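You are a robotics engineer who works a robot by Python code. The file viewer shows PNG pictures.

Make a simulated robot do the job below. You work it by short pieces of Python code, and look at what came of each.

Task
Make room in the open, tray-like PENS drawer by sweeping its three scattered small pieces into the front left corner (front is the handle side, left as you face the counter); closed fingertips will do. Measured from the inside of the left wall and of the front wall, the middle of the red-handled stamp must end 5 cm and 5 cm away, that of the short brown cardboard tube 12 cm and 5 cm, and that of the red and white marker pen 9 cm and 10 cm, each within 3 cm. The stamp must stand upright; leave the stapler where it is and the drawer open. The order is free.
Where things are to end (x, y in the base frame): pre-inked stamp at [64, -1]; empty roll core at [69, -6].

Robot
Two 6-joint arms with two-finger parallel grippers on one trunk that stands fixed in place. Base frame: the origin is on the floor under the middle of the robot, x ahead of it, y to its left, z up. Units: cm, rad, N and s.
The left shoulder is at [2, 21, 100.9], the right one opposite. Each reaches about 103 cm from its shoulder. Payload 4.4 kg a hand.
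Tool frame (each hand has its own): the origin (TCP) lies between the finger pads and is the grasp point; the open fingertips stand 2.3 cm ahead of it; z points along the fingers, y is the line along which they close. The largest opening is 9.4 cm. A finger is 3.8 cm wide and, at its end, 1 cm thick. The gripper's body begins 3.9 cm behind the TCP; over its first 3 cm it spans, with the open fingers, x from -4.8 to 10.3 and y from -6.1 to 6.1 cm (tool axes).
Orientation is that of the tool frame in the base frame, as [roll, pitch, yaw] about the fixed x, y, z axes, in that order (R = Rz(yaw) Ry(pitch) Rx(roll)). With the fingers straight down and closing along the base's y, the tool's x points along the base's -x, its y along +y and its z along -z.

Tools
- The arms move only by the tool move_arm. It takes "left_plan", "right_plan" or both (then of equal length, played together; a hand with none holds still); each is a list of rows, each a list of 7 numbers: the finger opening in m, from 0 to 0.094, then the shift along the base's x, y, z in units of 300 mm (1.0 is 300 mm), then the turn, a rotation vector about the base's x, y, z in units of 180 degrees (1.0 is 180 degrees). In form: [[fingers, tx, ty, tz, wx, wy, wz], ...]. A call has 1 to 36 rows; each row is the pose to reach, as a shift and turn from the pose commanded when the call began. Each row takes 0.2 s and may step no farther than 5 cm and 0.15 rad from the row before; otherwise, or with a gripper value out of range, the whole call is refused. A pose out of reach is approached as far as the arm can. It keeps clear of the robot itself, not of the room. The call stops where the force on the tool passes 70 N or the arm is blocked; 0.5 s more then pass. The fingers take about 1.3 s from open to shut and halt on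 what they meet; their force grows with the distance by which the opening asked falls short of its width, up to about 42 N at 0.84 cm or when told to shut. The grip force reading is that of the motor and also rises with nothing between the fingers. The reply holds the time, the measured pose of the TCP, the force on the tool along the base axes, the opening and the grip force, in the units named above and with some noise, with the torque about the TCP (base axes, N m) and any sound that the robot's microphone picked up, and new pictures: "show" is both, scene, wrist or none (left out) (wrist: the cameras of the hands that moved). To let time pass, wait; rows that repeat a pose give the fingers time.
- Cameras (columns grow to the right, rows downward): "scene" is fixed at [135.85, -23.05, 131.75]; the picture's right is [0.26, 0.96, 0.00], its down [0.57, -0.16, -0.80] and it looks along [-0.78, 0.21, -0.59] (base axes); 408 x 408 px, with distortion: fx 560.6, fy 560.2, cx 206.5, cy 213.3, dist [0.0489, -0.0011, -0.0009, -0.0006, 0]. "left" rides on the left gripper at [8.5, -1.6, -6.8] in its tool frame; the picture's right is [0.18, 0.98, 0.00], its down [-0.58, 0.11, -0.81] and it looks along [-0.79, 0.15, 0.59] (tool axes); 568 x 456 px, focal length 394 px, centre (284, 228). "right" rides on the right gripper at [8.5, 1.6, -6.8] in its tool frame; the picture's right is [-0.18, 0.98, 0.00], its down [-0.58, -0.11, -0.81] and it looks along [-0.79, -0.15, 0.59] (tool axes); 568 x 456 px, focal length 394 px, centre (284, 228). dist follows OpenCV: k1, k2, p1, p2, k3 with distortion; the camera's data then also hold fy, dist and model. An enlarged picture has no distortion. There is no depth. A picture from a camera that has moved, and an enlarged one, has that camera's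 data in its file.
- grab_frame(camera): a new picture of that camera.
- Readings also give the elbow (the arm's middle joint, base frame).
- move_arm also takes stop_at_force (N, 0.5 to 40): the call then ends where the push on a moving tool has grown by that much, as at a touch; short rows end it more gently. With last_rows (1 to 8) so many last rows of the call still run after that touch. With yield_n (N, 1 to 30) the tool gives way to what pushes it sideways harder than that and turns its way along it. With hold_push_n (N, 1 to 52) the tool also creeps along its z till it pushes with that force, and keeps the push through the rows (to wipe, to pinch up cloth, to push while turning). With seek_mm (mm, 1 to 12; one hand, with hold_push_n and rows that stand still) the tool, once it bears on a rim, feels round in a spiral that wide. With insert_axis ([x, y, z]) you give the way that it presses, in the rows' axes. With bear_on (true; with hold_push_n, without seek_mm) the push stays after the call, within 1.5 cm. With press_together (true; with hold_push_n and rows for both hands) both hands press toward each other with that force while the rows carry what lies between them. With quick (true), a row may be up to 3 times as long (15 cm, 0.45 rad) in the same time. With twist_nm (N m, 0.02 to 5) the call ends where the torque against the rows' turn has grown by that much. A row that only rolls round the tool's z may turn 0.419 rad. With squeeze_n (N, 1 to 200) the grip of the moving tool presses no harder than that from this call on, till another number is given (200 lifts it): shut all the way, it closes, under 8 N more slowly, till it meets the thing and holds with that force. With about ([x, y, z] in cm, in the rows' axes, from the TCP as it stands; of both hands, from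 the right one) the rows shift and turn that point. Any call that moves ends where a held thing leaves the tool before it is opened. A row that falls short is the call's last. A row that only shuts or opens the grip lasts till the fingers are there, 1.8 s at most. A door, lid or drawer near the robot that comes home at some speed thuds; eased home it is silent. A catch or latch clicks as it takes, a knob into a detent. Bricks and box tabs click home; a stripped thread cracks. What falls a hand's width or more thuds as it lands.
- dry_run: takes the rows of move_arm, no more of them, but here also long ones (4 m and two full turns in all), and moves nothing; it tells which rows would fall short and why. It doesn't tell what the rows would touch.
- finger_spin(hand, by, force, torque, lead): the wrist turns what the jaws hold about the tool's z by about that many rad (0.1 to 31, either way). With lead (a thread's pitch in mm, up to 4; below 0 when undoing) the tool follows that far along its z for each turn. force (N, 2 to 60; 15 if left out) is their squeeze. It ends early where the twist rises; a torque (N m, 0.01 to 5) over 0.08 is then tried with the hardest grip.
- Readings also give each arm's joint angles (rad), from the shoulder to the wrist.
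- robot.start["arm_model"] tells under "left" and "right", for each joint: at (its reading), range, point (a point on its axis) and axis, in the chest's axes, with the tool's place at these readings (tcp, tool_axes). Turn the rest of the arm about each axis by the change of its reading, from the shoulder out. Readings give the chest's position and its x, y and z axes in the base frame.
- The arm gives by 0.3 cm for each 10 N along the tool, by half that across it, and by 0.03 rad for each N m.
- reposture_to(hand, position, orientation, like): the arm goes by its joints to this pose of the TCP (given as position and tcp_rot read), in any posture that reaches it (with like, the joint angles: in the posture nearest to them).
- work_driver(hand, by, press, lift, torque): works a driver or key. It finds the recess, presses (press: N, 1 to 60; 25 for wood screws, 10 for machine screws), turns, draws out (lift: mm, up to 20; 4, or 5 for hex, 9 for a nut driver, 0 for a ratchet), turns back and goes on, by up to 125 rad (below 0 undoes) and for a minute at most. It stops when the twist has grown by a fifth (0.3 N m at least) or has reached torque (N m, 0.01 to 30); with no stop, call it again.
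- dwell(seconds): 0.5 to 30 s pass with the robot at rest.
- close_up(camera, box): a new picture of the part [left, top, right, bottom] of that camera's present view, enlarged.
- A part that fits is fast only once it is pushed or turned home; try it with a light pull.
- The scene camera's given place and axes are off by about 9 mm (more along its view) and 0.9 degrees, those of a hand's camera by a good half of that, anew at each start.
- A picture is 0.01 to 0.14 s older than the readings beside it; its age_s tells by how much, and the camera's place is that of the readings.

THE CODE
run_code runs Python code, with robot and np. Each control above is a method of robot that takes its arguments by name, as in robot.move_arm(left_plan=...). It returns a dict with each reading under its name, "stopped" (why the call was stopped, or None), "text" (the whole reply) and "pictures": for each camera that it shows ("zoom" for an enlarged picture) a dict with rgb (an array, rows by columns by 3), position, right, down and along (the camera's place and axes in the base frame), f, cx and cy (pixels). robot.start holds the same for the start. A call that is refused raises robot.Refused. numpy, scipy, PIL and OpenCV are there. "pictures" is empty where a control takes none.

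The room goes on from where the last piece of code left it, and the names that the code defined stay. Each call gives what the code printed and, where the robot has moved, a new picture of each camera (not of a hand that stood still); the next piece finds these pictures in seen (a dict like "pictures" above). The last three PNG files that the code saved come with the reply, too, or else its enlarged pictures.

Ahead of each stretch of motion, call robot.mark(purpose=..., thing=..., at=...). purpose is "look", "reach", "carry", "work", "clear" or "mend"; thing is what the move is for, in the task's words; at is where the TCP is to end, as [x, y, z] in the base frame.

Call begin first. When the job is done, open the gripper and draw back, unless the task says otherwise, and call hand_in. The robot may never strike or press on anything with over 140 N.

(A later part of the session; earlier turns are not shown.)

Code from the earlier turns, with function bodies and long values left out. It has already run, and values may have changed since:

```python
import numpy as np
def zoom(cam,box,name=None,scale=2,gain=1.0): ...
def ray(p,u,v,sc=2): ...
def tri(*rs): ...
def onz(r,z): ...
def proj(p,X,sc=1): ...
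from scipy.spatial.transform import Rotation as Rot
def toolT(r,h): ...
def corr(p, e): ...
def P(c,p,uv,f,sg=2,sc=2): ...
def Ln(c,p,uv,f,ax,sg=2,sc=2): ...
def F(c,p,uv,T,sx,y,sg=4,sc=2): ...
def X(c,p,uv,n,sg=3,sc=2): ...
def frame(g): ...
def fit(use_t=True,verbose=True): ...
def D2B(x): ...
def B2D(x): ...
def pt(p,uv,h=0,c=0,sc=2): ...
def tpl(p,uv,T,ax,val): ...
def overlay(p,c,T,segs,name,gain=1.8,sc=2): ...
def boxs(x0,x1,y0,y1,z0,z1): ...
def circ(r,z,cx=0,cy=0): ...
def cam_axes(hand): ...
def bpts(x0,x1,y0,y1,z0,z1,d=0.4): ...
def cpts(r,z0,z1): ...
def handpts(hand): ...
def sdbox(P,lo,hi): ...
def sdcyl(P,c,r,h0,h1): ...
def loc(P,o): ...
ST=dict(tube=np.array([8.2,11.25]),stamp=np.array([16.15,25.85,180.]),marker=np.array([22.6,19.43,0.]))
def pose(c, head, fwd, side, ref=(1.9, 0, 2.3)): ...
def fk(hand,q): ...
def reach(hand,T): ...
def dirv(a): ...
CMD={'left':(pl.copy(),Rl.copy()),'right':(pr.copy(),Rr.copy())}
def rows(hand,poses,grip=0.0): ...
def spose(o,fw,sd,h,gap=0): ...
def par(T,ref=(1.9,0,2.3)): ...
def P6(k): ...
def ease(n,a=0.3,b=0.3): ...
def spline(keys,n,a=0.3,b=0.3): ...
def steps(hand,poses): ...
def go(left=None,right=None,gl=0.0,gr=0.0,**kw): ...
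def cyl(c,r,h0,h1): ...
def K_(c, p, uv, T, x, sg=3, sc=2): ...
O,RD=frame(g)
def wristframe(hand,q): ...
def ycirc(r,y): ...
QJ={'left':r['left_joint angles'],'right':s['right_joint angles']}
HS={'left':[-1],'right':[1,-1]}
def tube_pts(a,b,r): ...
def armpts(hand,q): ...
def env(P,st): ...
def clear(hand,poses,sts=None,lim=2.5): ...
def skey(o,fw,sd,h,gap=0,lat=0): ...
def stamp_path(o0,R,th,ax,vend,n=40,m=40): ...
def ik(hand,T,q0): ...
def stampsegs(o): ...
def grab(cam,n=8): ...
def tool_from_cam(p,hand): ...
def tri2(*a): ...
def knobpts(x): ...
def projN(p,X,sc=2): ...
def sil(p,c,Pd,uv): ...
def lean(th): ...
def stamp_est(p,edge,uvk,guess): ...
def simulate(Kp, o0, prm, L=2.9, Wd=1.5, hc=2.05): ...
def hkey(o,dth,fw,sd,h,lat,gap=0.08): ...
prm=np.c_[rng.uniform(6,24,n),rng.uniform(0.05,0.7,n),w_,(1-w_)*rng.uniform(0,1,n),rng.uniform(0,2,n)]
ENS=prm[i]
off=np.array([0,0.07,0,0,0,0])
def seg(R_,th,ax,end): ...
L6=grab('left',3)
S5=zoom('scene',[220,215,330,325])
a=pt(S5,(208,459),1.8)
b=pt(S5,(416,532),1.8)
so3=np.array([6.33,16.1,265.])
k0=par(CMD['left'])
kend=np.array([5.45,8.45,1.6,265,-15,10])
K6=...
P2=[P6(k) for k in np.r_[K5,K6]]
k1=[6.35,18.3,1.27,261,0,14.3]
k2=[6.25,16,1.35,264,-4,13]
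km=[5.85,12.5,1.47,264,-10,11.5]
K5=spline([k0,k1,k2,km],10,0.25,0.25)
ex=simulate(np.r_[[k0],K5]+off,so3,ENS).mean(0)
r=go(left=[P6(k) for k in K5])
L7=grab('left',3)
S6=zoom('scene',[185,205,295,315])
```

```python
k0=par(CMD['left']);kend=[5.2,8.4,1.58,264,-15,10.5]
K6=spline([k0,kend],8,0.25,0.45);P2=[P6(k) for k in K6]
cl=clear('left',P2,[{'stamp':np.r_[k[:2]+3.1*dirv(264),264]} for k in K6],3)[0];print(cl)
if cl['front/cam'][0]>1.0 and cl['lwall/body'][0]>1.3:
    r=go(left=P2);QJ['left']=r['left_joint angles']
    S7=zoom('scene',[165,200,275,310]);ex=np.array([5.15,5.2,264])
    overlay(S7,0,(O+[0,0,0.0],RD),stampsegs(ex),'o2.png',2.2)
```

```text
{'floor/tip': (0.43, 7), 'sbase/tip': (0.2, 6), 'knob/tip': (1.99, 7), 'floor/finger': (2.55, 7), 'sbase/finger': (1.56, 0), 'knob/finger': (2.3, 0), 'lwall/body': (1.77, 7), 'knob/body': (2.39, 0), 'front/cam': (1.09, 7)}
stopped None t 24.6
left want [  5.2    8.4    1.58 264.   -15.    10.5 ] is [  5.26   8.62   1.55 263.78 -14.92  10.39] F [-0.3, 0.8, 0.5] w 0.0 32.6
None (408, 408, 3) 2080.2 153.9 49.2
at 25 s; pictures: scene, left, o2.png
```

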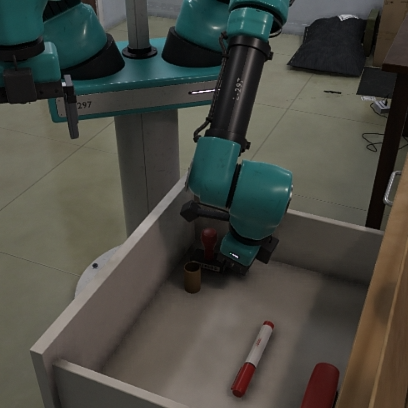

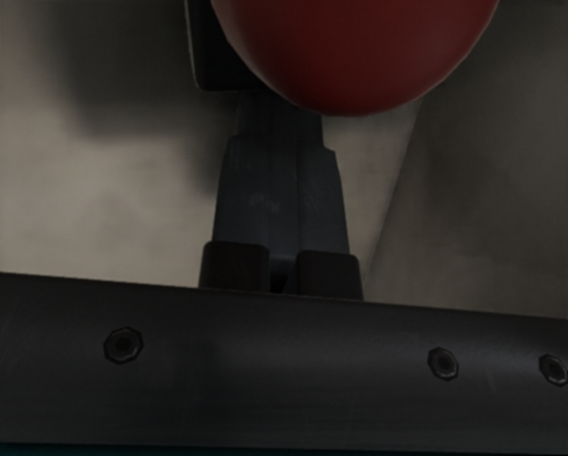

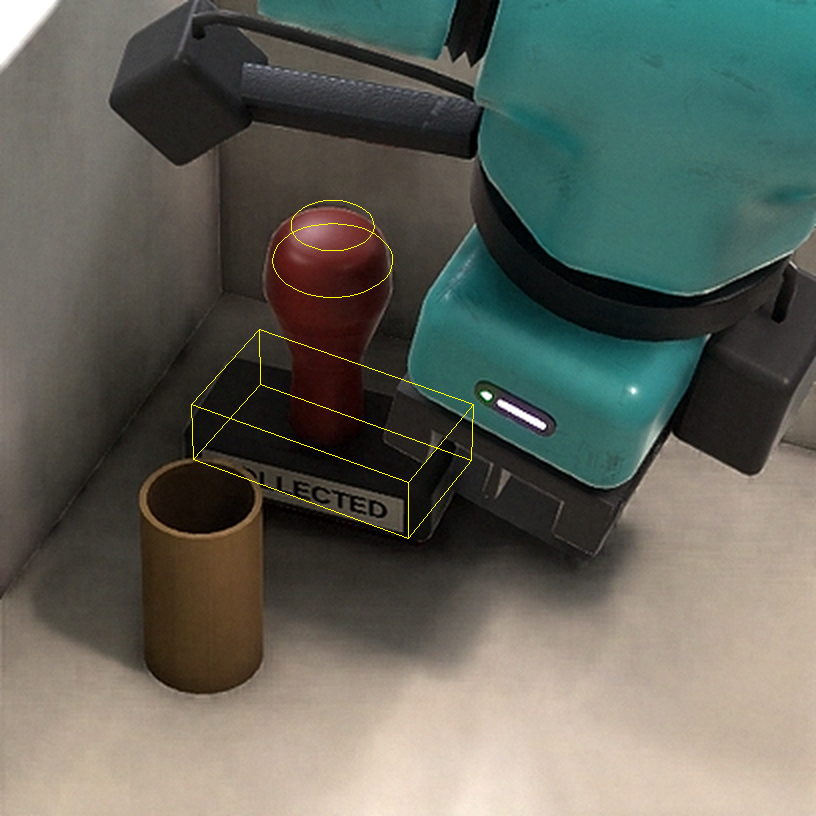

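```python
ST['stamp']=np.array([5.6,5.3,268.]);ST['marker']=np.array([22.8,19.62,0.])
k0=par(CMD['left'])
KL=spline([k0,[5.6,10.2,2.6,264,-15,10.5],[5.8,12.8,9,262,-12,9],[2,14.5,17,256,-7,5],[-8,15,21.5,245,-3,2],[-22,15,23,230,0,0]],15,0.35,0.3)
PL=[P6(k) for k in KL];print(steps('left',PL),clear('left',PL,lim=4)[0]);print(robot.dry_run(left_plan=rows('left',PL))['text'])
kr=par(CMD['right']);print(kr)
def mkey(uend,v,fw,sd,h,hd=180):
    e=1.85-min(h,1.0);return np.r_[np.array([uend,v])-dirv(hd)*e*np.tan(np.radians(fw))-dirv(hd+90)*e*np.tan(np.radians(sd)),h,hd,fw,sd]
KR=spline([kr,[26,0,25,207,5,8],[29.5,13,15,191,11,18],[30.4,19,6.5,182,14,23],mkey(30.4,19.62,15,24,3.2)],17,0.3,0.35)
PR=[P6(k) for k in KR];print(steps('right',PR),clear('right',PR,lim=5))
P2=[P6(k) for k in spline([mkey(30,19.62,15,24,0.95),mkey(15.8,19.62,4,10,0.85)],5)];print(steps('right',P2),clear('right',P2,lim=5))
P3=[P6(k) for k in spline([[9,21.4,0.8,270,10,0],[9,11.2,0.95,270,-5,3]],5,0.9)];print(steps('right',P3),clear('right',P3,lim=5))
print(robot.dry_run(right_plan=rows('right',PR+[P6(mkey(30.1,19.62,15,24,0.95))]+P2+P3))['text'])
```

```text
(3.84, 0.076, 75.3) {'floor/tip': (0.65, 0), 'sbase/tip': (0.64, 0), 'knob/tip': (2.45, 0), 'floor/finger': (2.77, 0), 'sbase/finger': (2.1, 0), 'knob/finger': (2.95, 0), 'lwall/body': (1.9, 0), 'tube/body': (3.72, 0), 'knob/body': (3.34, 0), 'front/cam': (1.62, 0)}
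every row is in reach
[ 21.47572118 -13.78579152  29.90488527 219.02983329   0.05729579   0.03395653]
(3.4, 0.078, 84.6) ({'floor/tip': (2.79, 16), 'marker/tip': (1.4, 16), 'floor/finger': (4.68, 16), 'marker/finger': (2.94, 16), 'rwall/body': (4.62, 15)}, array([-0.16,  0.63,  0.  ,  0.42, -0.42,  0.71,  0.37]), array([-0.12,  1.59,  0.  ,  1.61, -0.27,  0.97,  1.04]))
(43.26, 0.852, 84.1) ({'floor/tip': (0.56, 0), 'marker/tip': (-0.93, 2), 'floor/finger': (2.49, 0), 'marker/finger': (0.84, 0), 'floor/body': (4.57, 0), 'marker/body': (4.48, 0), 'marker/cam': (4.82, 0)}, array([-0.28,  1.45,  0.  ,  0.54, -0.45,  0.67,  1.09]), array([-0.16,  1.57,  0.  ,  0.88, -0.41,  0.77,  1.24]))
(47.35, 0.902, 79.8) ({'floor/tip': (0.57, 4), 'sbase/tip': (3.14, 4), 'floor/finger': (2.84, 4), 'sbase/finger': (3.54, 4), 'lwall/body': (4.27, 0), 'knob/body': (4.43, 4), 'front/cam': (2.19, 4), 'tube/cam': (4.98, 3), 'knob/cam': (2.05, 3)}, array([-0.38,  1.35,  0.  ,  0.96, -0.43,  0.76, -0.26]), array([-0.34,  1.45,  0.  ,  1.18, -0.36,  0.89, -0.22]))
right hand would fall short: row 15, 16, 17, 18, 19, 20, 21, 22, 23, 24, 25, 26, 27, 28 (row 15: the arm would meet the other arm; short by 0.8 cm and 0.017 rad; no clear posture reaches the last pose from here)
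at 25 s; pictures: scene
```

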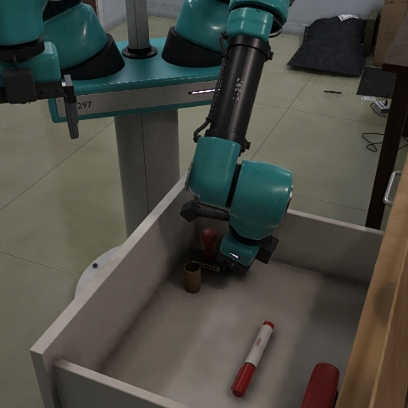

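```python
robot.mark(purpose='clear',thing='red-handled stamp',at=PL[-1][0].round(1).tolist())
gl=np.clip((np.arange(15)-5)*0.0125,0,0.094);print(np.round(KL[:,2],1),gl)
r=go(left=PL,gl=gl);QJ['left']=r['left_joint angles']
print(robot.dry_run(right_plan=rows('right',PR+[P6(mkey(30.1,19.62,15,24,0.95))]+P2+P3))['text'])
S8=zoom('scene',[170,220,250,300],'s8.png',gain=2.2)
```

```text
[ 1.8  2.7  5.   8.1 11.7 15.  17.8 19.6 21.  21.7 22.3 22.7 22.9 23.  23. ] [0.     0.     0.     0.     0.     0.     0.0125 0.025  0.0375 0.05   0.0625 0.075  0.0875 0.094  0.094 ]
stopped None t 28.0
left want [-22.  15.  23. 230.   0.  -0.] is [-22.09  15.26  23.05 229.69   0.11  -0.09] F [-0.6, 0.1, -0.2] w 9.4 0.0
every row is in reach
s8.png (408, 408, 3) 2860.0 185.9 -34.4
at 28 s; pictures: scene, left, s8.png
```

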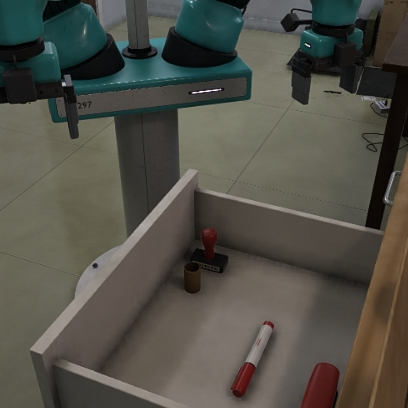

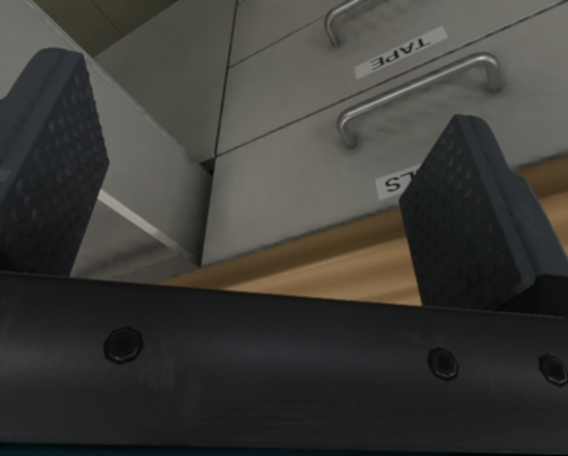

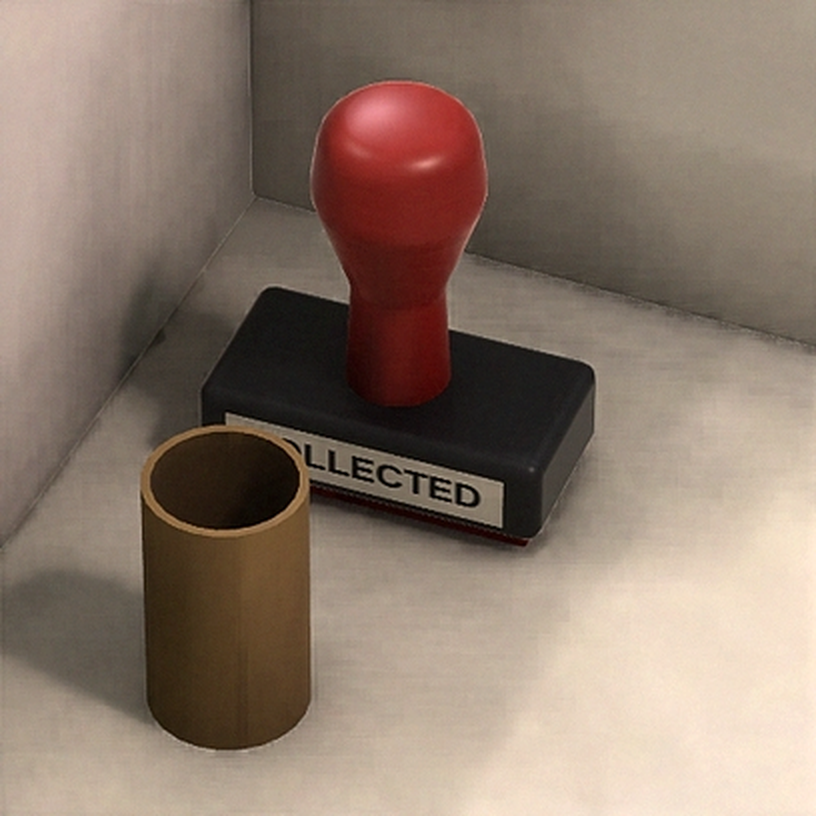

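```python
print('stamp',pt(S8,(399,375),2.05),[pt(S8,uv,2.05) for uv in[(267,285),(600,366),(542,478),(197,388)]],'tube',pt(S8,(229,694)),'corner',pt(S8,(255,196)))
robot.mark(purpose='reach',thing='red and white marker pen',at=P6(mkey(29.7,19.62,15,24,0.95))[0].round(1).tolist())
r=go(right=PR,gr=np.clip(np.linspace(0.082,-0.107,17),0,1));QJ['right']=r['right_joint angles'];T3=toolT(r,'right')
def markersegs(o):
    R=Rot.from_euler('z',o[2],degrees=True).as_matrix()
    sg=[[(x,rr*np.cos(t),0.95+rr*np.sin(t)) for t in np.linspace(0,2*np.pi,30)] for x,rr in[(-6.75,0.87),(1.75,0.93),(6.75,0.73)]]
    return [[R@np.array(x)+[o[0],o[1],0] for x in s_] for s_ in sg]
R1=grab('right',3);S9=zoom('scene',[170,278,300,408])
overlay(R1,1,(O+[0,0,0.15],RD),markersegs(ST['marker']),'o1.png',1.8);overlay(S9,0,T3,boxs(-1.85,1.85,-1,1,2.3,0)+boxs(-2.45,2.45,-4.68,4.68,-3.9,-9),'o2.png',2.0)
print(par(tool_from_cam(R1,'right')))
```

```text
stamp [5.81 5.36 2.05] [array([4.48, 2.31, 2.05]), array([4.25, 8.42, 2.05]), array([7.33, 8.6 , 2.05]), array([7.48, 2.34, 2.05])] tube [12.15  5.03 -0.  ] corner [-0.09 -0.02 -0.  ]
stopped None t 31.8
right want [ 30.63  20.     3.2  180.    15.    24.  ] is [ 30.54  20.15   3.16 179.9   14.73  23.67] F [0.3, -0.1, -0.2] w 0.0 32.3
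None (408, 408, 3) 1762.1 114.5 -202.4
[ 30.554185    20.00386598   3.1900966  179.79186     14.80558195  23.61675363]
at 32 s; pictures: scene, right, o1.png, o2.png
```

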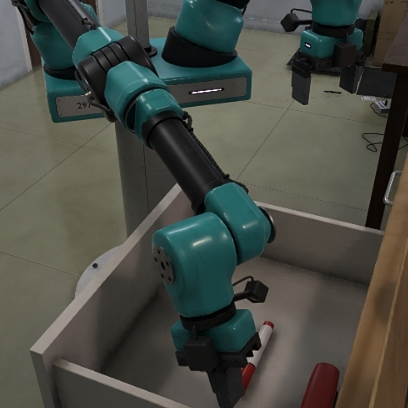

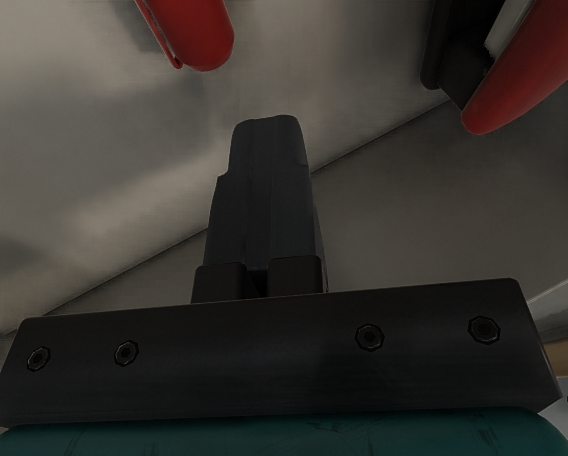

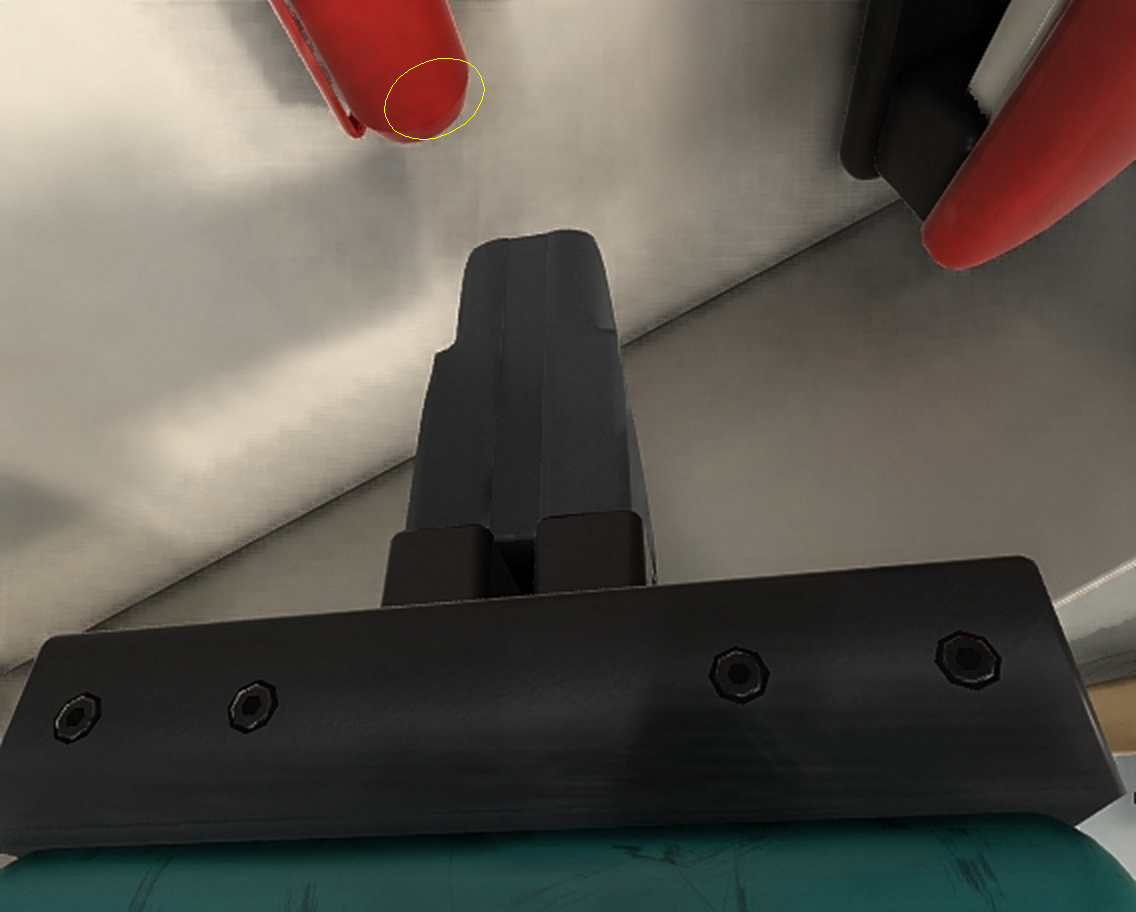

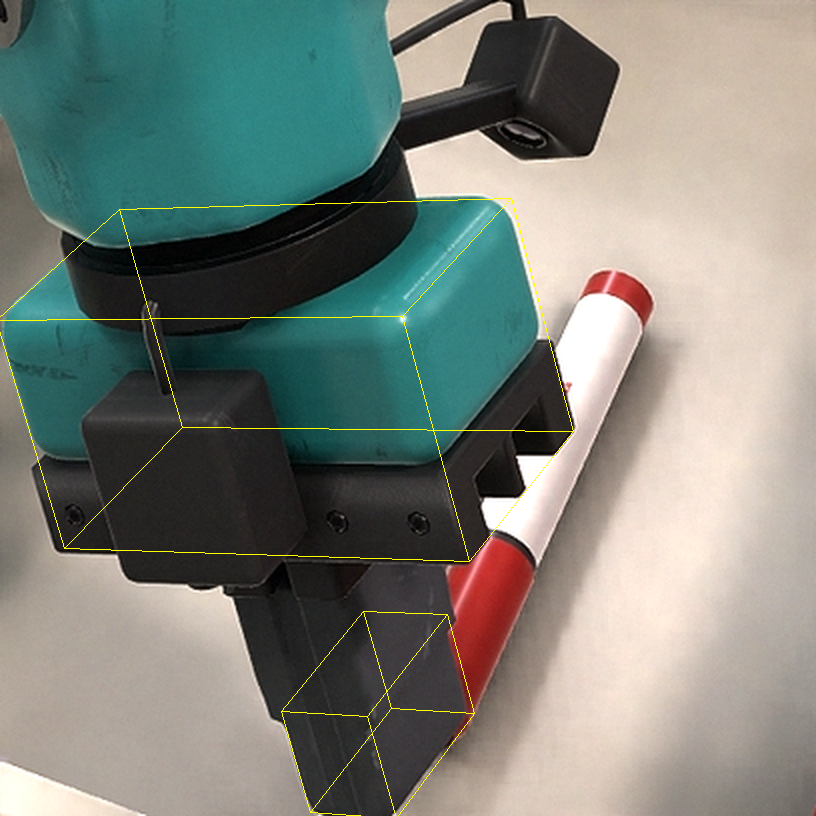

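```python
HS['right']=[1];ST['stamp']=np.array([5.85,5.4,271.]);ST['tube']=np.array([12.15,5.05])
def ckey(c,nrm,fw,sd,h,hc=1.8):
    # the middle line of the fingers' front face passes through (c, hc); its normal, seen from above, points along nrm
    hdg=nrm+np.degrees(np.arctan(np.tan(np.radians(max(fw,0)))*np.sin(np.radians(sd))))
    up=-RD.T@pose([0,0,0],hdg,fw,sd)[1][:,2]
    return np.r_[np.array(c)-up[:2]*(hc-h)/up[2],h,hdg,fw,sd]
k0=par(CMD['right'])
ka=ckey([30.2,19.5],180,14,23,1.0)+[0,0,0.5,0,0,0];kb=ckey([29.75,19.5],180,14,23,1.0);kc=ckey([23.5,19.5],180,8,17,0.9);kd=ckey([15.8,19.5],180,3,10,0.8)
KA=spline([k0,ka,kb],4,0.3,0.4);KB=spline([kb,kc],9,0.3,0.3)
PA=[P6(k) for k in KA];PB=[P6(k) for k in KB]
print(steps('right',PA+PB),clear('right',PA,lim=3)[0],clear('right',PB+[P6(kd)],lim=3)[0])
d=robot.dry_run(right_plan=rows('right',PA+PB+[P6(kd)]))['text'];print(d)
if d.startswith('every'):
    r=go(right=PA)
    if not r['stopped']:
        robot.mark(purpose='work',thing='red and white marker pen',at=P6(kd)[0].round(1).tolist())
        r=go(right=PB);QJ['right']=r['right_joint angles']
    R2=grab('right',3);S9=zoom('scene',[210,260,330,380]);ex=np.array([16.7,19.55,0])
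    overlay(R2,1,(O+[0,0,0.15],RD),markersegs(ex),'o1.png',1.8);overlay(S9,0,(O+[0,0,0.15],RD),markersegs(ex),'o2.png',1.8)
```

```text
(0.87, 0.054, 85.3) {'floor/tip': (0.61, 3), 'marker/tip': (0.17, 3), 'floor/finger': (2.53, 3), 'marker/finger': (0.98, 3)} {'floor/tip': (0.61, 8), 'marker/tip': (-0.93, 2), 'floor/finger': (2.53, 0), 'marker/finger': (0.98, 0)}
right hand would fall short: row 2, 3, 4, 5 (row 2: the arm is stretched; short by 0.8 cm and 0.052 rad; another posture of the arm reaches the last pose)
at 32 s; pictures: scene
```

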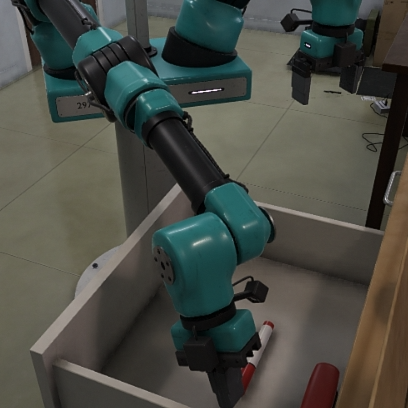

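```python
ka=ckey([30.05,19.5],180,16,26,1.0)+[0,0,0.5,-2,0,0];kb=ckey([29.7,19.5],180,16,26,1.02);kc=ckey([23.5,19.5],180,9,19,0.92);kd=ckey([15.8,19.5],180,3,10,0.8)
KA=spline([k0,ka,kb],4,0.3,0.4);KB=spline([kb,kc],9,0.3,0.3)
PA=[P6(k) for k in KA];PB=[P6(k) for k in KB]
print(steps('right',PA+PB),clear('right',PA,lim=3)[0],clear('right',PB+[P6(kd)],lim=3)[0])
d=robot.dry_run(right_plan=rows('right',PA+PB+[P6(kd)]))['text'];print(d)
if d.startswith('every'):
    r=go(right=PA)
    if not r['stopped']:
        robot.mark(purpose='work',thing='red and white marker pen',at=P6(kd)[0].round(1).tolist())
        r=go(right=PB);QJ['right']=r['right_joint angles']
    R2=grab('right',3);S9=zoom('scene',[210,260,330,380]);ex=np.array([16.7,19.55,0])
    overlay(R2,1,(O+[0,0,0.15],RD),markersegs(ex),'o1.png',1.8);overlay(S9,0,(O+[0,0,0.15],RD),markersegs(ex),'o2.png',1.8)
```

```text
(0.86, 0.043, 84.4) {'floor/tip': (0.58, 3), 'marker/tip': (0.12, 3), 'floor/finger': (2.42, 3), 'marker/finger': (0.93, 3)} {'floor/tip': (0.58, 0), 'marker/tip': (-0.94, 5), 'floor/finger': (2.42, 0), 'marker/finger': (0.94, 0)}
every row is in reach
stopped None t 32.9
right want [ 29.9   19.91   1.02 187.16  16.    26.  ] is [ 29.88  19.99   1.05 187.14  16.18  26.04] F [-0.5, 0.4, 1.3] w 0.0 32.8
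stopped None t 35.0
right want [ 23.63  19.81   0.92 182.95   9.    19.  ] is [ 23.66  19.93   0.96 182.83   9.05  19.23] F [0.2, 0.9, -1.1] w 0.0 32.8
None (408, 408, 3) 1910.0 -12.0 -158.8
at 35 s; pictures: scene, right, o1.png, o2.png
```

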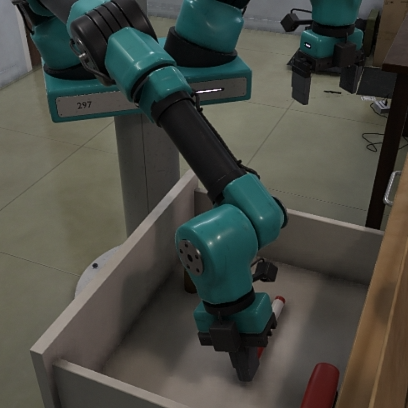

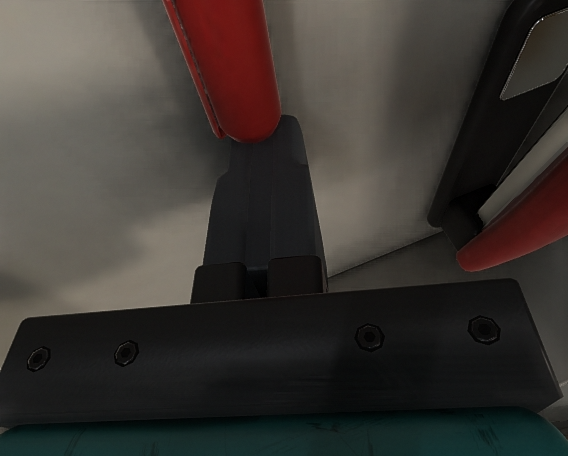

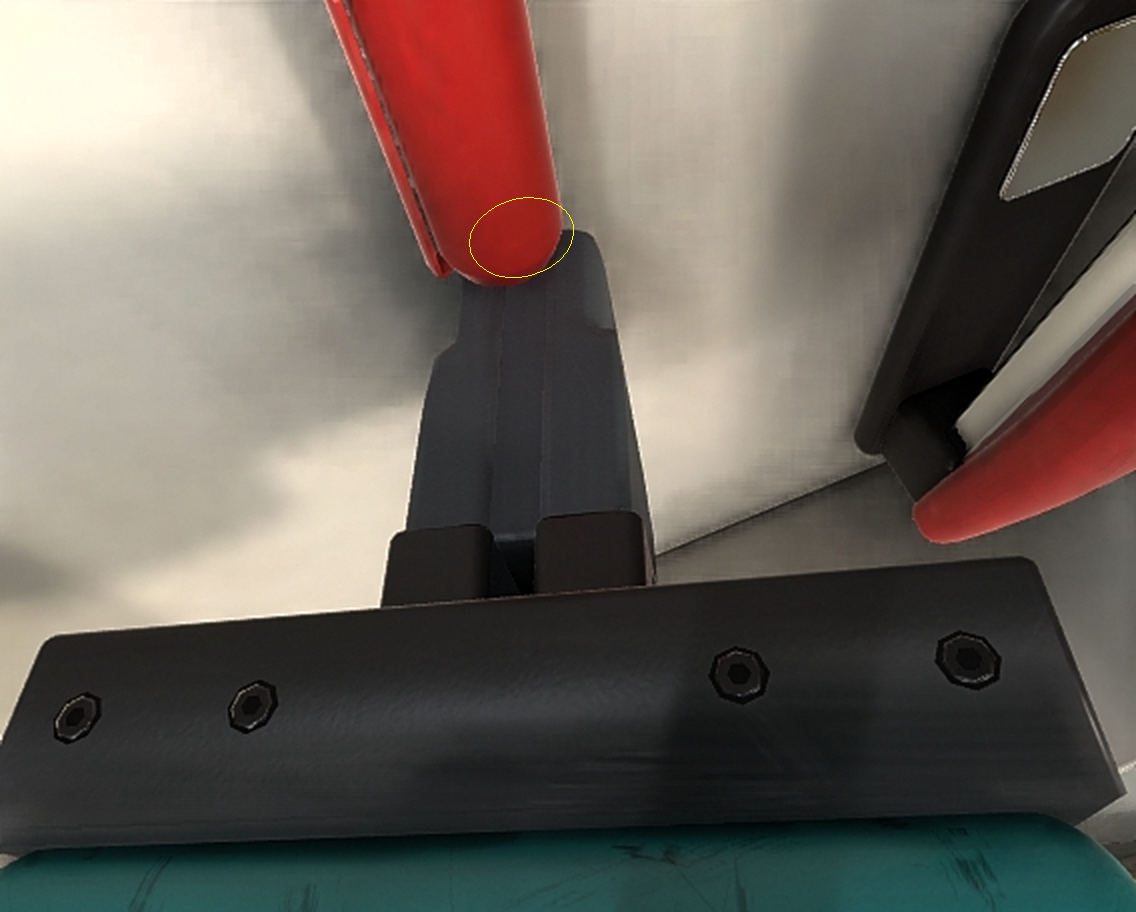

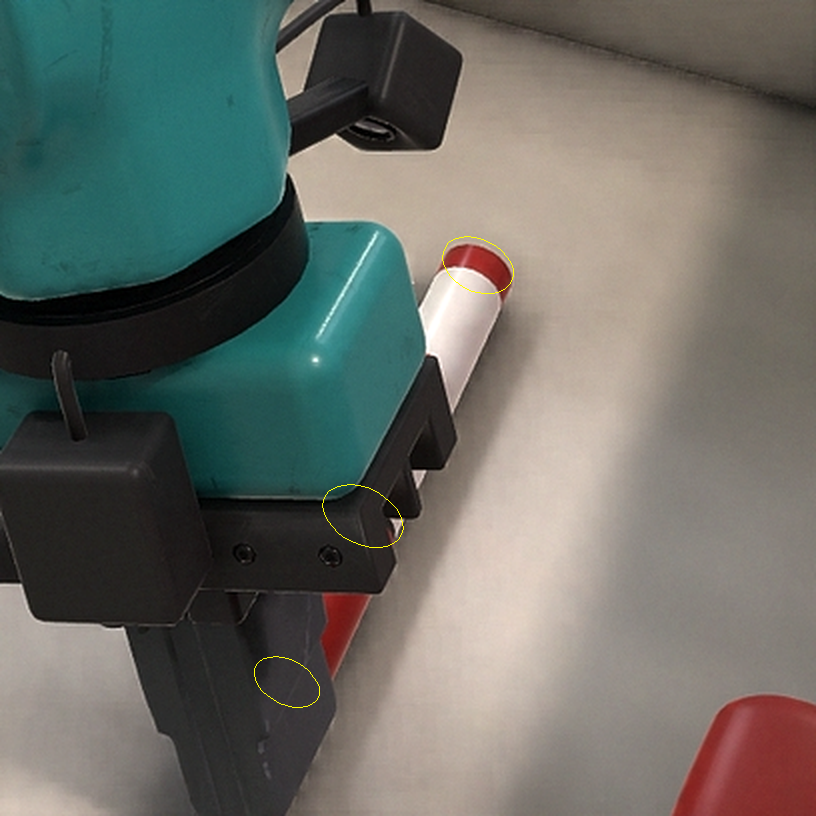

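```python
kd=ckey([15.65,19.4],180,4,11,0.85)
KB=spline([kc,kd],10,0.25,0.35);PB=[P6(k) for k in KB]
r=go(right=PB);QJ['right']=r['right_joint angles']
R2=grab('right',3);S9=zoom('scene',[235,240,345,350]);ex=np.array([9.0,19.45,0])
overlay(R2,1,(O+[0,0,0.1],RD),markersegs(ex),'o1.png',1.8);overlay(S9,0,(O+[0,0,0.1],RD),markersegs(ex),'o2.png',1.8)
```

```text
stopped None t 37.4
right want [ 15.72  19.59   0.85 180.76   4.    11.  ] is [ 15.6   19.73   0.72 180.71   3.97  11.12] F [-0.1, 0.6, -0.5] w 0.0 33.1
None (408, 408, 3) 2083.3 -105.7 -99.2
at 37 s; pictures: scene, right, o1.png, o2.png
```

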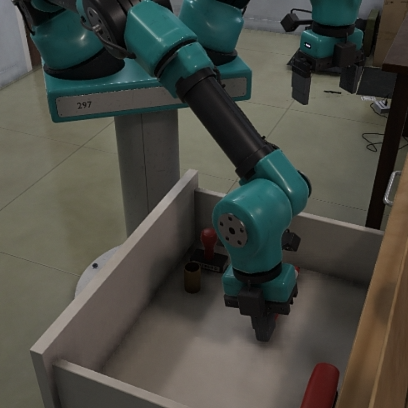

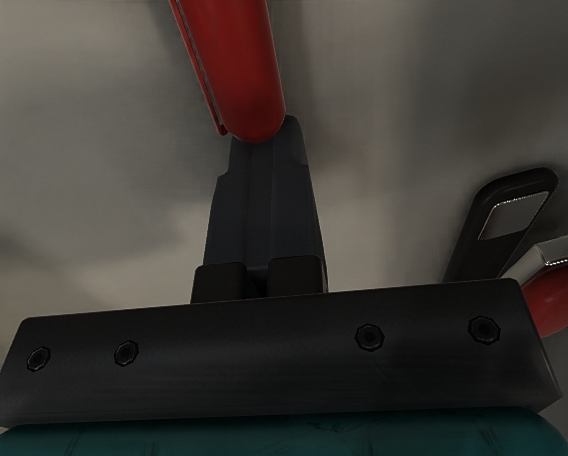

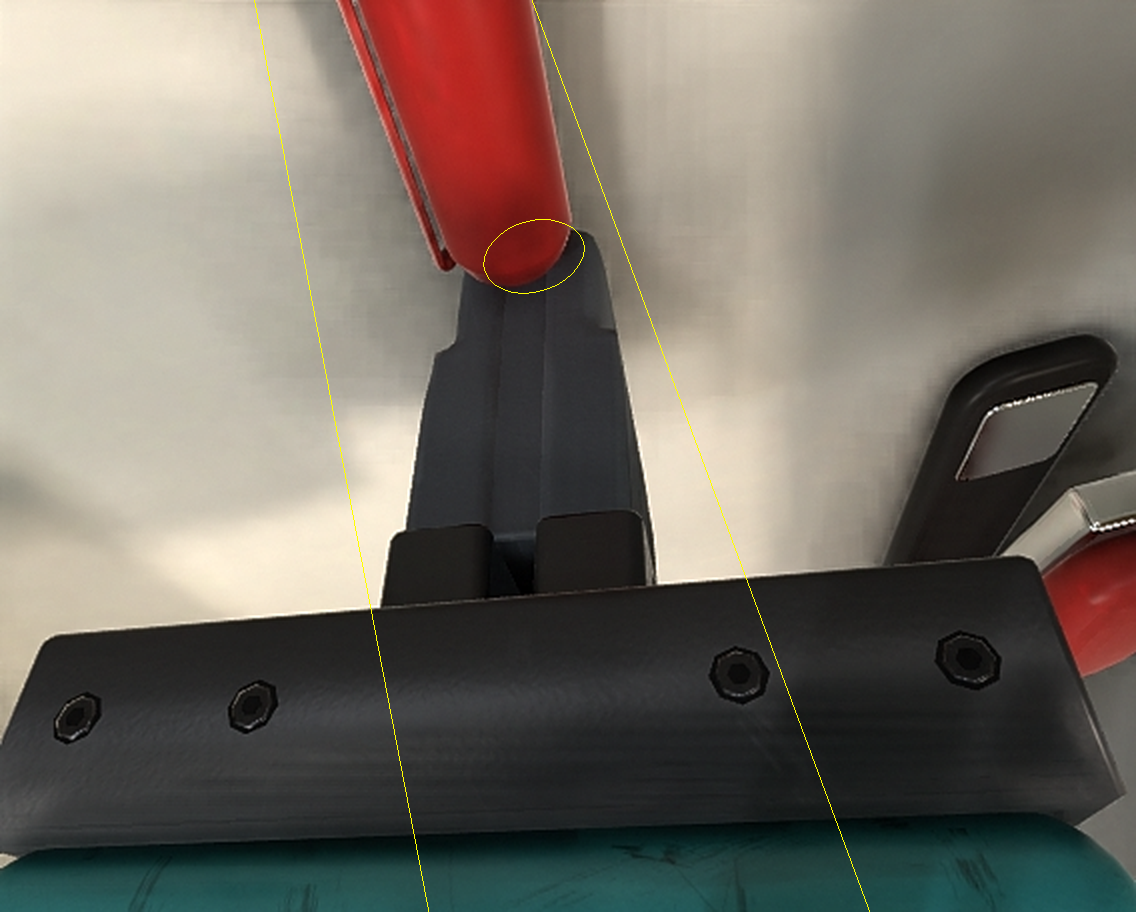

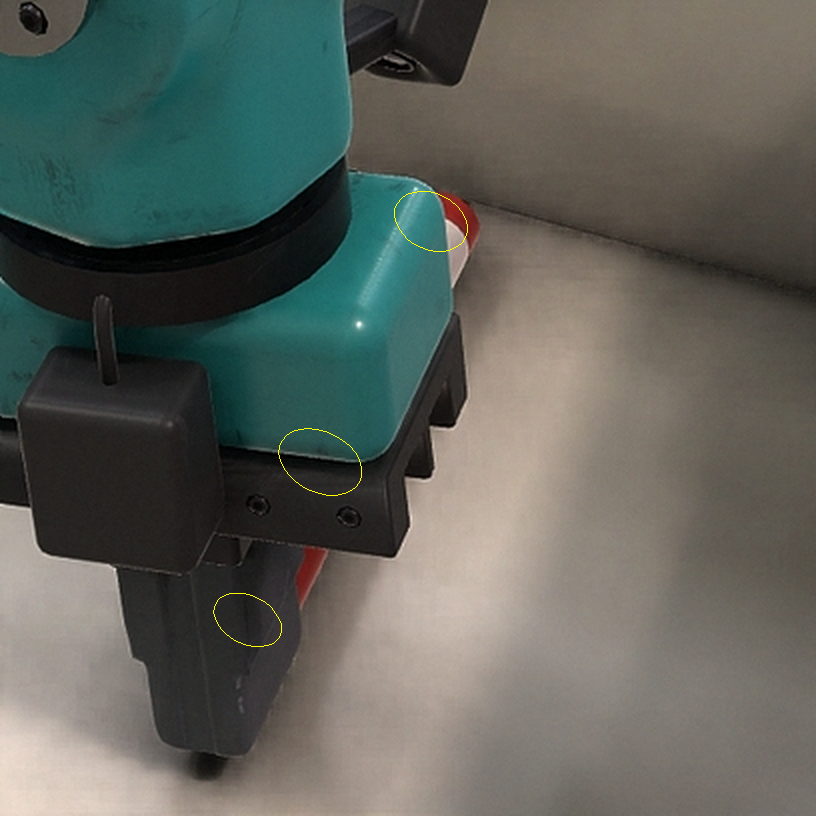

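```python
ST['marker']=np.array([8.9,19.6,-1.3]);k0=par(CMD['right'])
ke=[9.1,21.15,0.8,270,8,1]
KA=spline([k0,[16.35,20.4,1.6,185,5,11],[14.6,22.4,2.6,212,9,10],[10.6,22.2,1.5,252,9,4],ke],15,0.2,0.28);PA=[P6(k) for k in KA]
st=steps('right',PA);cl=clear('right',PA,lim=4);print(st,cl);print(clear('right',PA[1:-2],lim=2)[0])
kf=[9.15,11.2,0.95,270,-5,2]
d=robot.dry_run(right_plan=rows('right',PA+[P6(kf)]))['text'];print(d)
ok=d.startswith('every') and st[1]<0.15 and all(v[0]>1.2 for k,v in cl[0].items() if not k.startswith(('floor','marker'))) and cl[0]['marker/tip'][0]>0.1
if ok:
    robot.mark(purpose='reach',thing='red and white marker pen',at=PA[-1][0].round(1).tolist())
    r=go(right=PA);QJ['right']=r['right_joint angles']
    R2=grab('right',3);S9=zoom('scene',[235,240,345,350])
    overlay(S9,0,(O+[0,0,0.1],RD),markersegs(ST['marker']),'o2.png',1.8);overlay(R2,1,(O+[0,0,0.1],RD),markersegs(ST['marker']),'o1.png',1.8)
```

```text
(1.09, 0.137, 82.4) ({'floor/tip': (0.78, 14), 'marker/tip': (0.21, 0), 'floor/finger': (3.05, 14), 'marker/finger': (1.2, 14)}, array([-0.38,  1.44,  0.  ,  0.73, -0.42,  0.74, -0.29]), array([-0.28,  1.51,  0.  ,  0.89, -0.29,  0.88,  1.21]))
{'floor/tip': (0.98, 11), 'marker/tip': (0.6, 1), 'marker/finger': (1.46, 11)}
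every row is in reach
stopped None t 40.9
right want [  9.1   21.15   0.8  270.     8.     1.  ] is [  9.04  21.29   0.79 269.99   8.08   1.  ] F [0.8, 0.4, 0.1] w 0.0 32.0
None (408, 408, 3) 2083.3 -105.7 -99.2
at 41 s; pictures: scene, right, o2.png, o1.png
```

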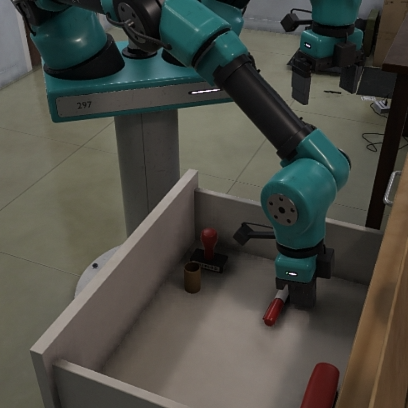

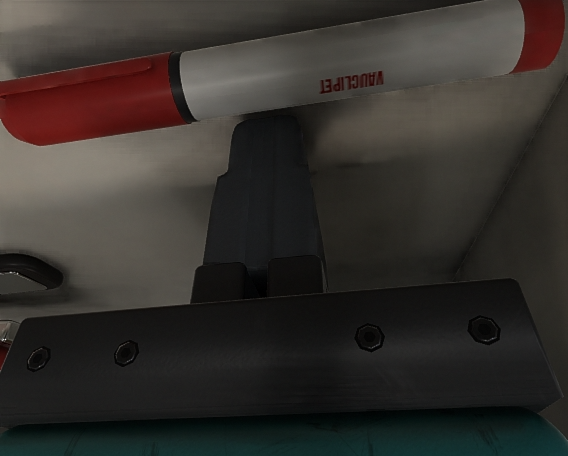

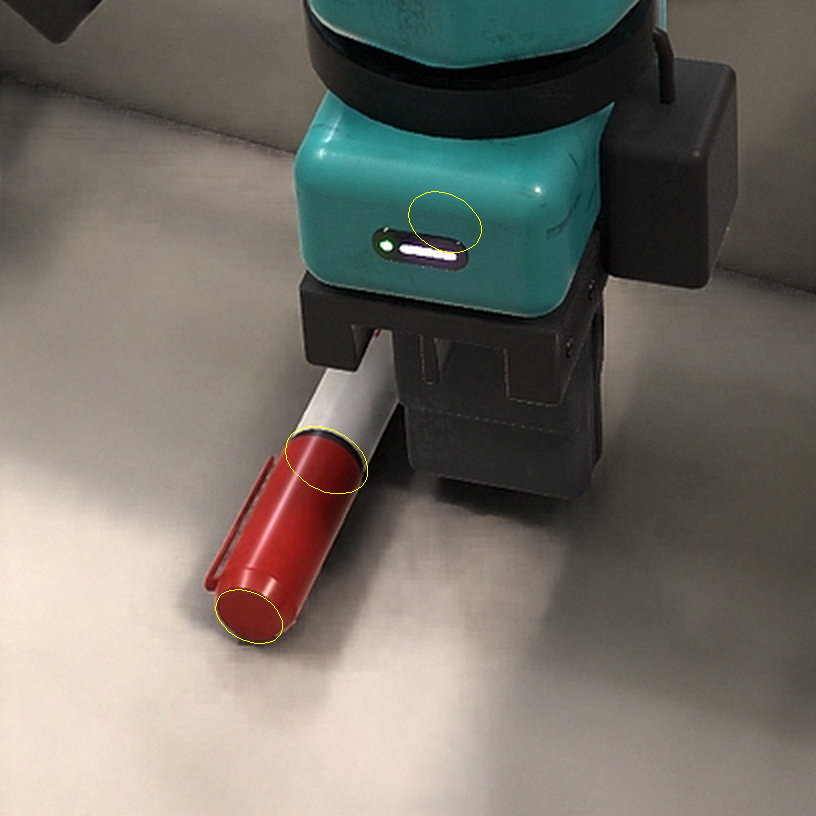

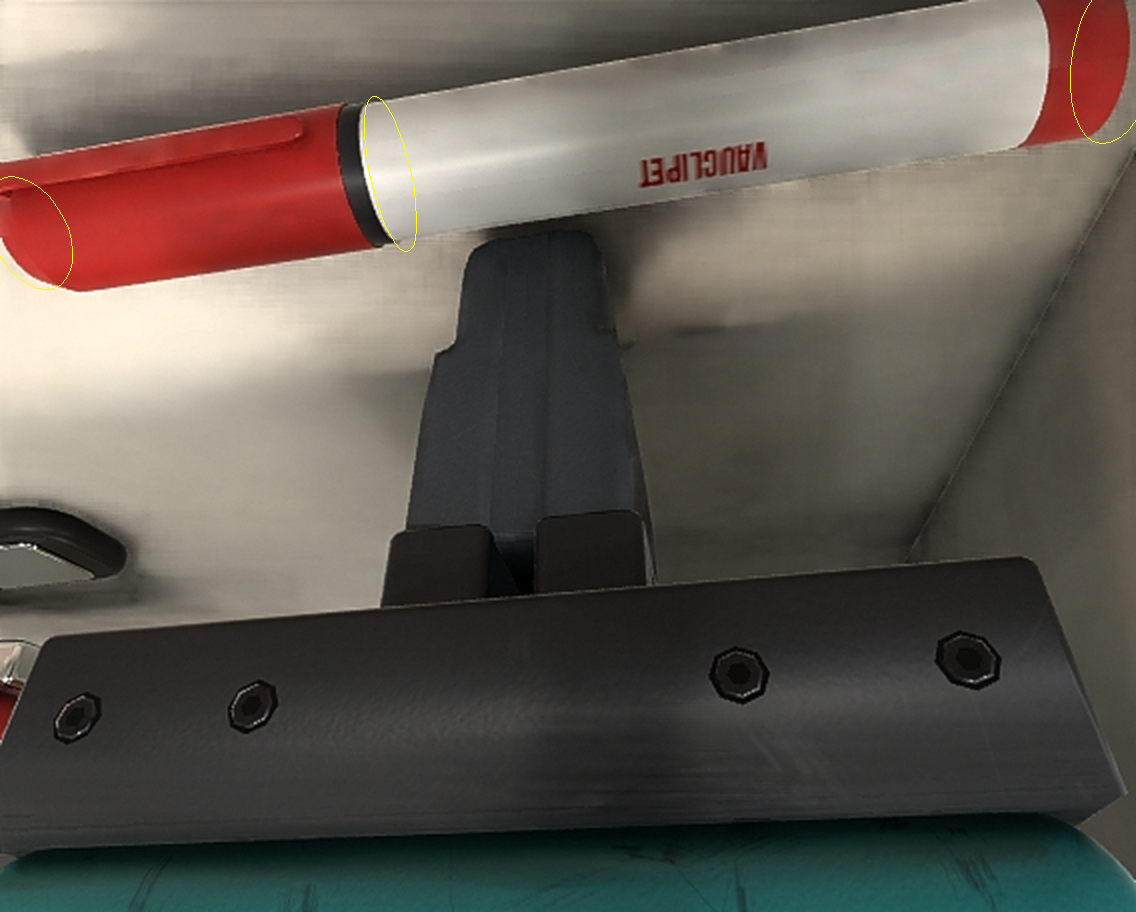

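```python
k0=par(CMD['right']);km=[9.25,15.8,0.75,270,2,1.5]
robot.mark(purpose='work',thing='red and white marker pen',at=P6(kf)[0].round(1).tolist())
r=go(right=[P6(k) for k in spline([k0,km],10,0.35,0.4)]);QJ['right']=r['right_joint angles']
R2=grab('right',3);S9=zoom('scene',[200,230,310,340]);ex=np.array([9.05,14.85,0])
overlay(S9,0,(O+[0,0,0.1],RD),markersegs(ex),'o2.png',1.8);overlay(R2,1,(O+[0,0,0.1],RD),markersegs(ex),'o1.png',1.8)
```

```text
stopped None t 43.1
right want [  9.25  15.8    0.75 270.     2.     1.5 ] is [  9.38  15.92   0.76 269.85   2.12   1.41] F [0.0, 0.3, -0.8] w 0.0 32.5
None (408, 408, 3) 2081.8 24.0 -62.1
at 43 s; pictures: scene, right, o2.png, o1.png
```

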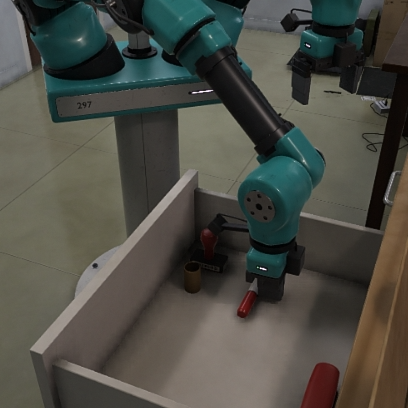

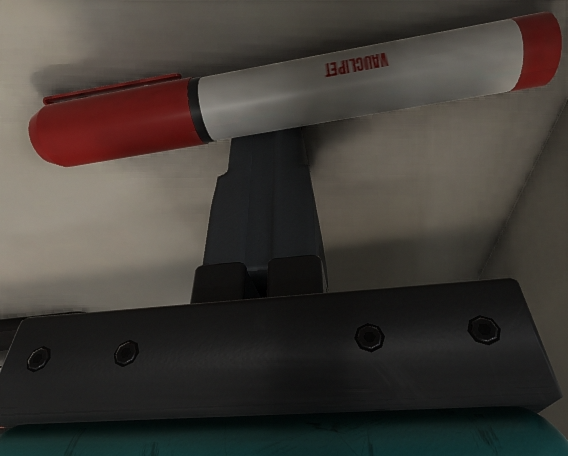

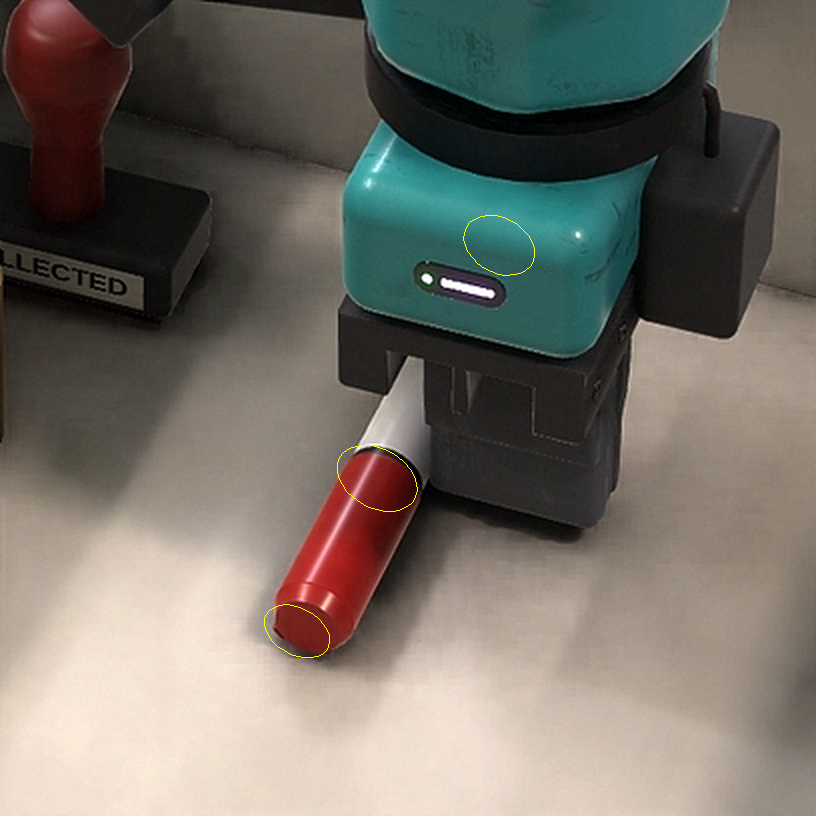

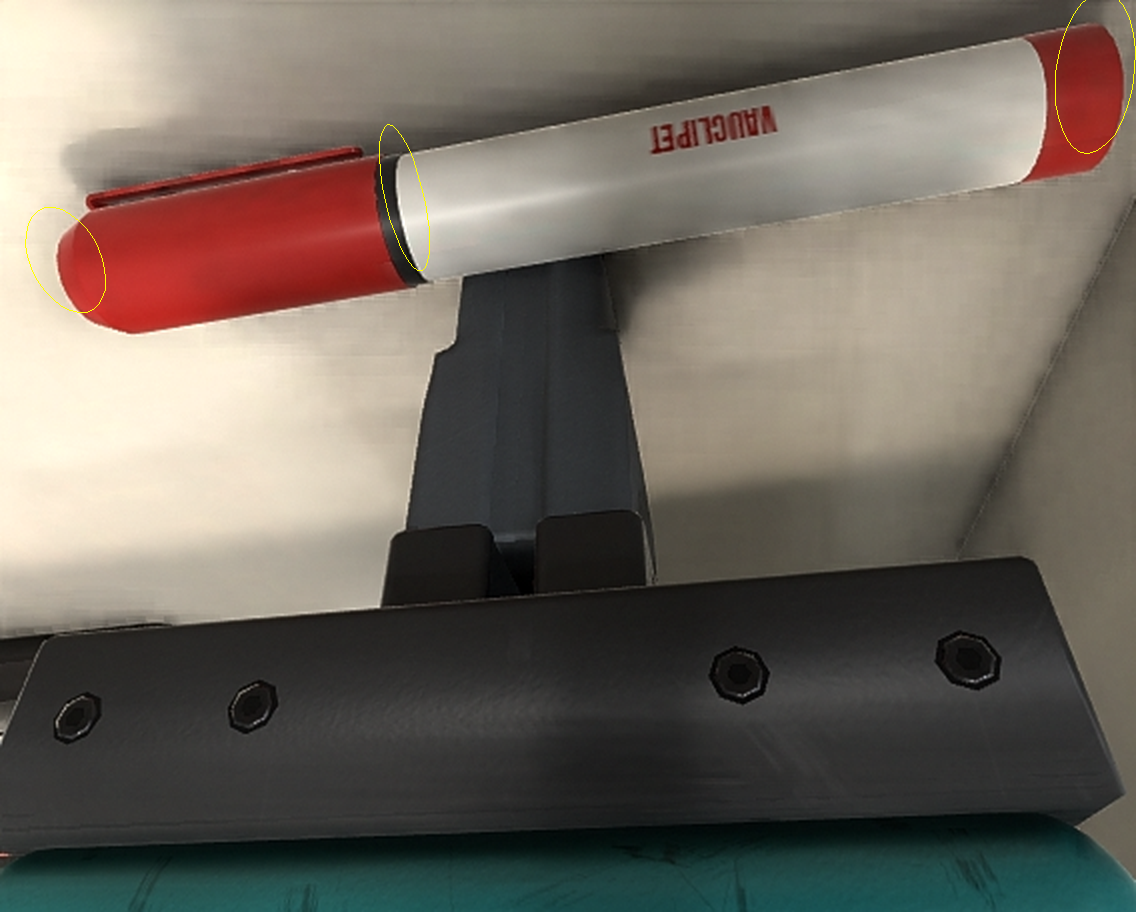

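```python
k0=par(CMD['right']);kf=[9.25,10.9,0.98,270,-7,2]
PB=[P6(k) for k in spline([k0,[9.25,13.8,0.88,270,-3.5,1.8],kf],9,0.3,0.5)]
cl=clear('right',PB,lim=3.5)[0];print(cl)
if cl['knob/cam'][0]>1.2 and cl['front/cam'][0]>1.5:
    r=go(right=PB);QJ['right']=r['right_joint angles']
    R2=grab('right',3);S9=zoom('scene',[170,215,280,325]);ex=np.array([9.0,10.2,0])
    overlay(S9,0,(O+[0,0,0.1],RD),markersegs(ex),'o2.png',2.0);overlay(R2,1,(O+[0,0,0.1],RD),markersegs(ex),'o1.png',1.8)
```

```text
{'floor/tip': (0.48, 7), 'sbase/tip': (2.71, 8), 'marker/tip': (-0.79, 0), 'floor/finger': (2.75, 7), 'sbase/finger': (3.19, 8), 'marker/finger': (1.11, 2), 'front/cam': (2.27, 8), 'knob/cam': (2.18, 0)}
stopped None t 45.4
right want [  9.25  10.9    0.98 270.    -7.     2.  ] is [  9.15  10.84   0.93 270.07  -7.17   1.91] F [-0.3, 0.0, 0.3] w 0.0 32.2
None (408, 408, 3) 2080.2 135.4 -6.2
at 45 s; pictures: scene, right, o2.png, o1.png
```

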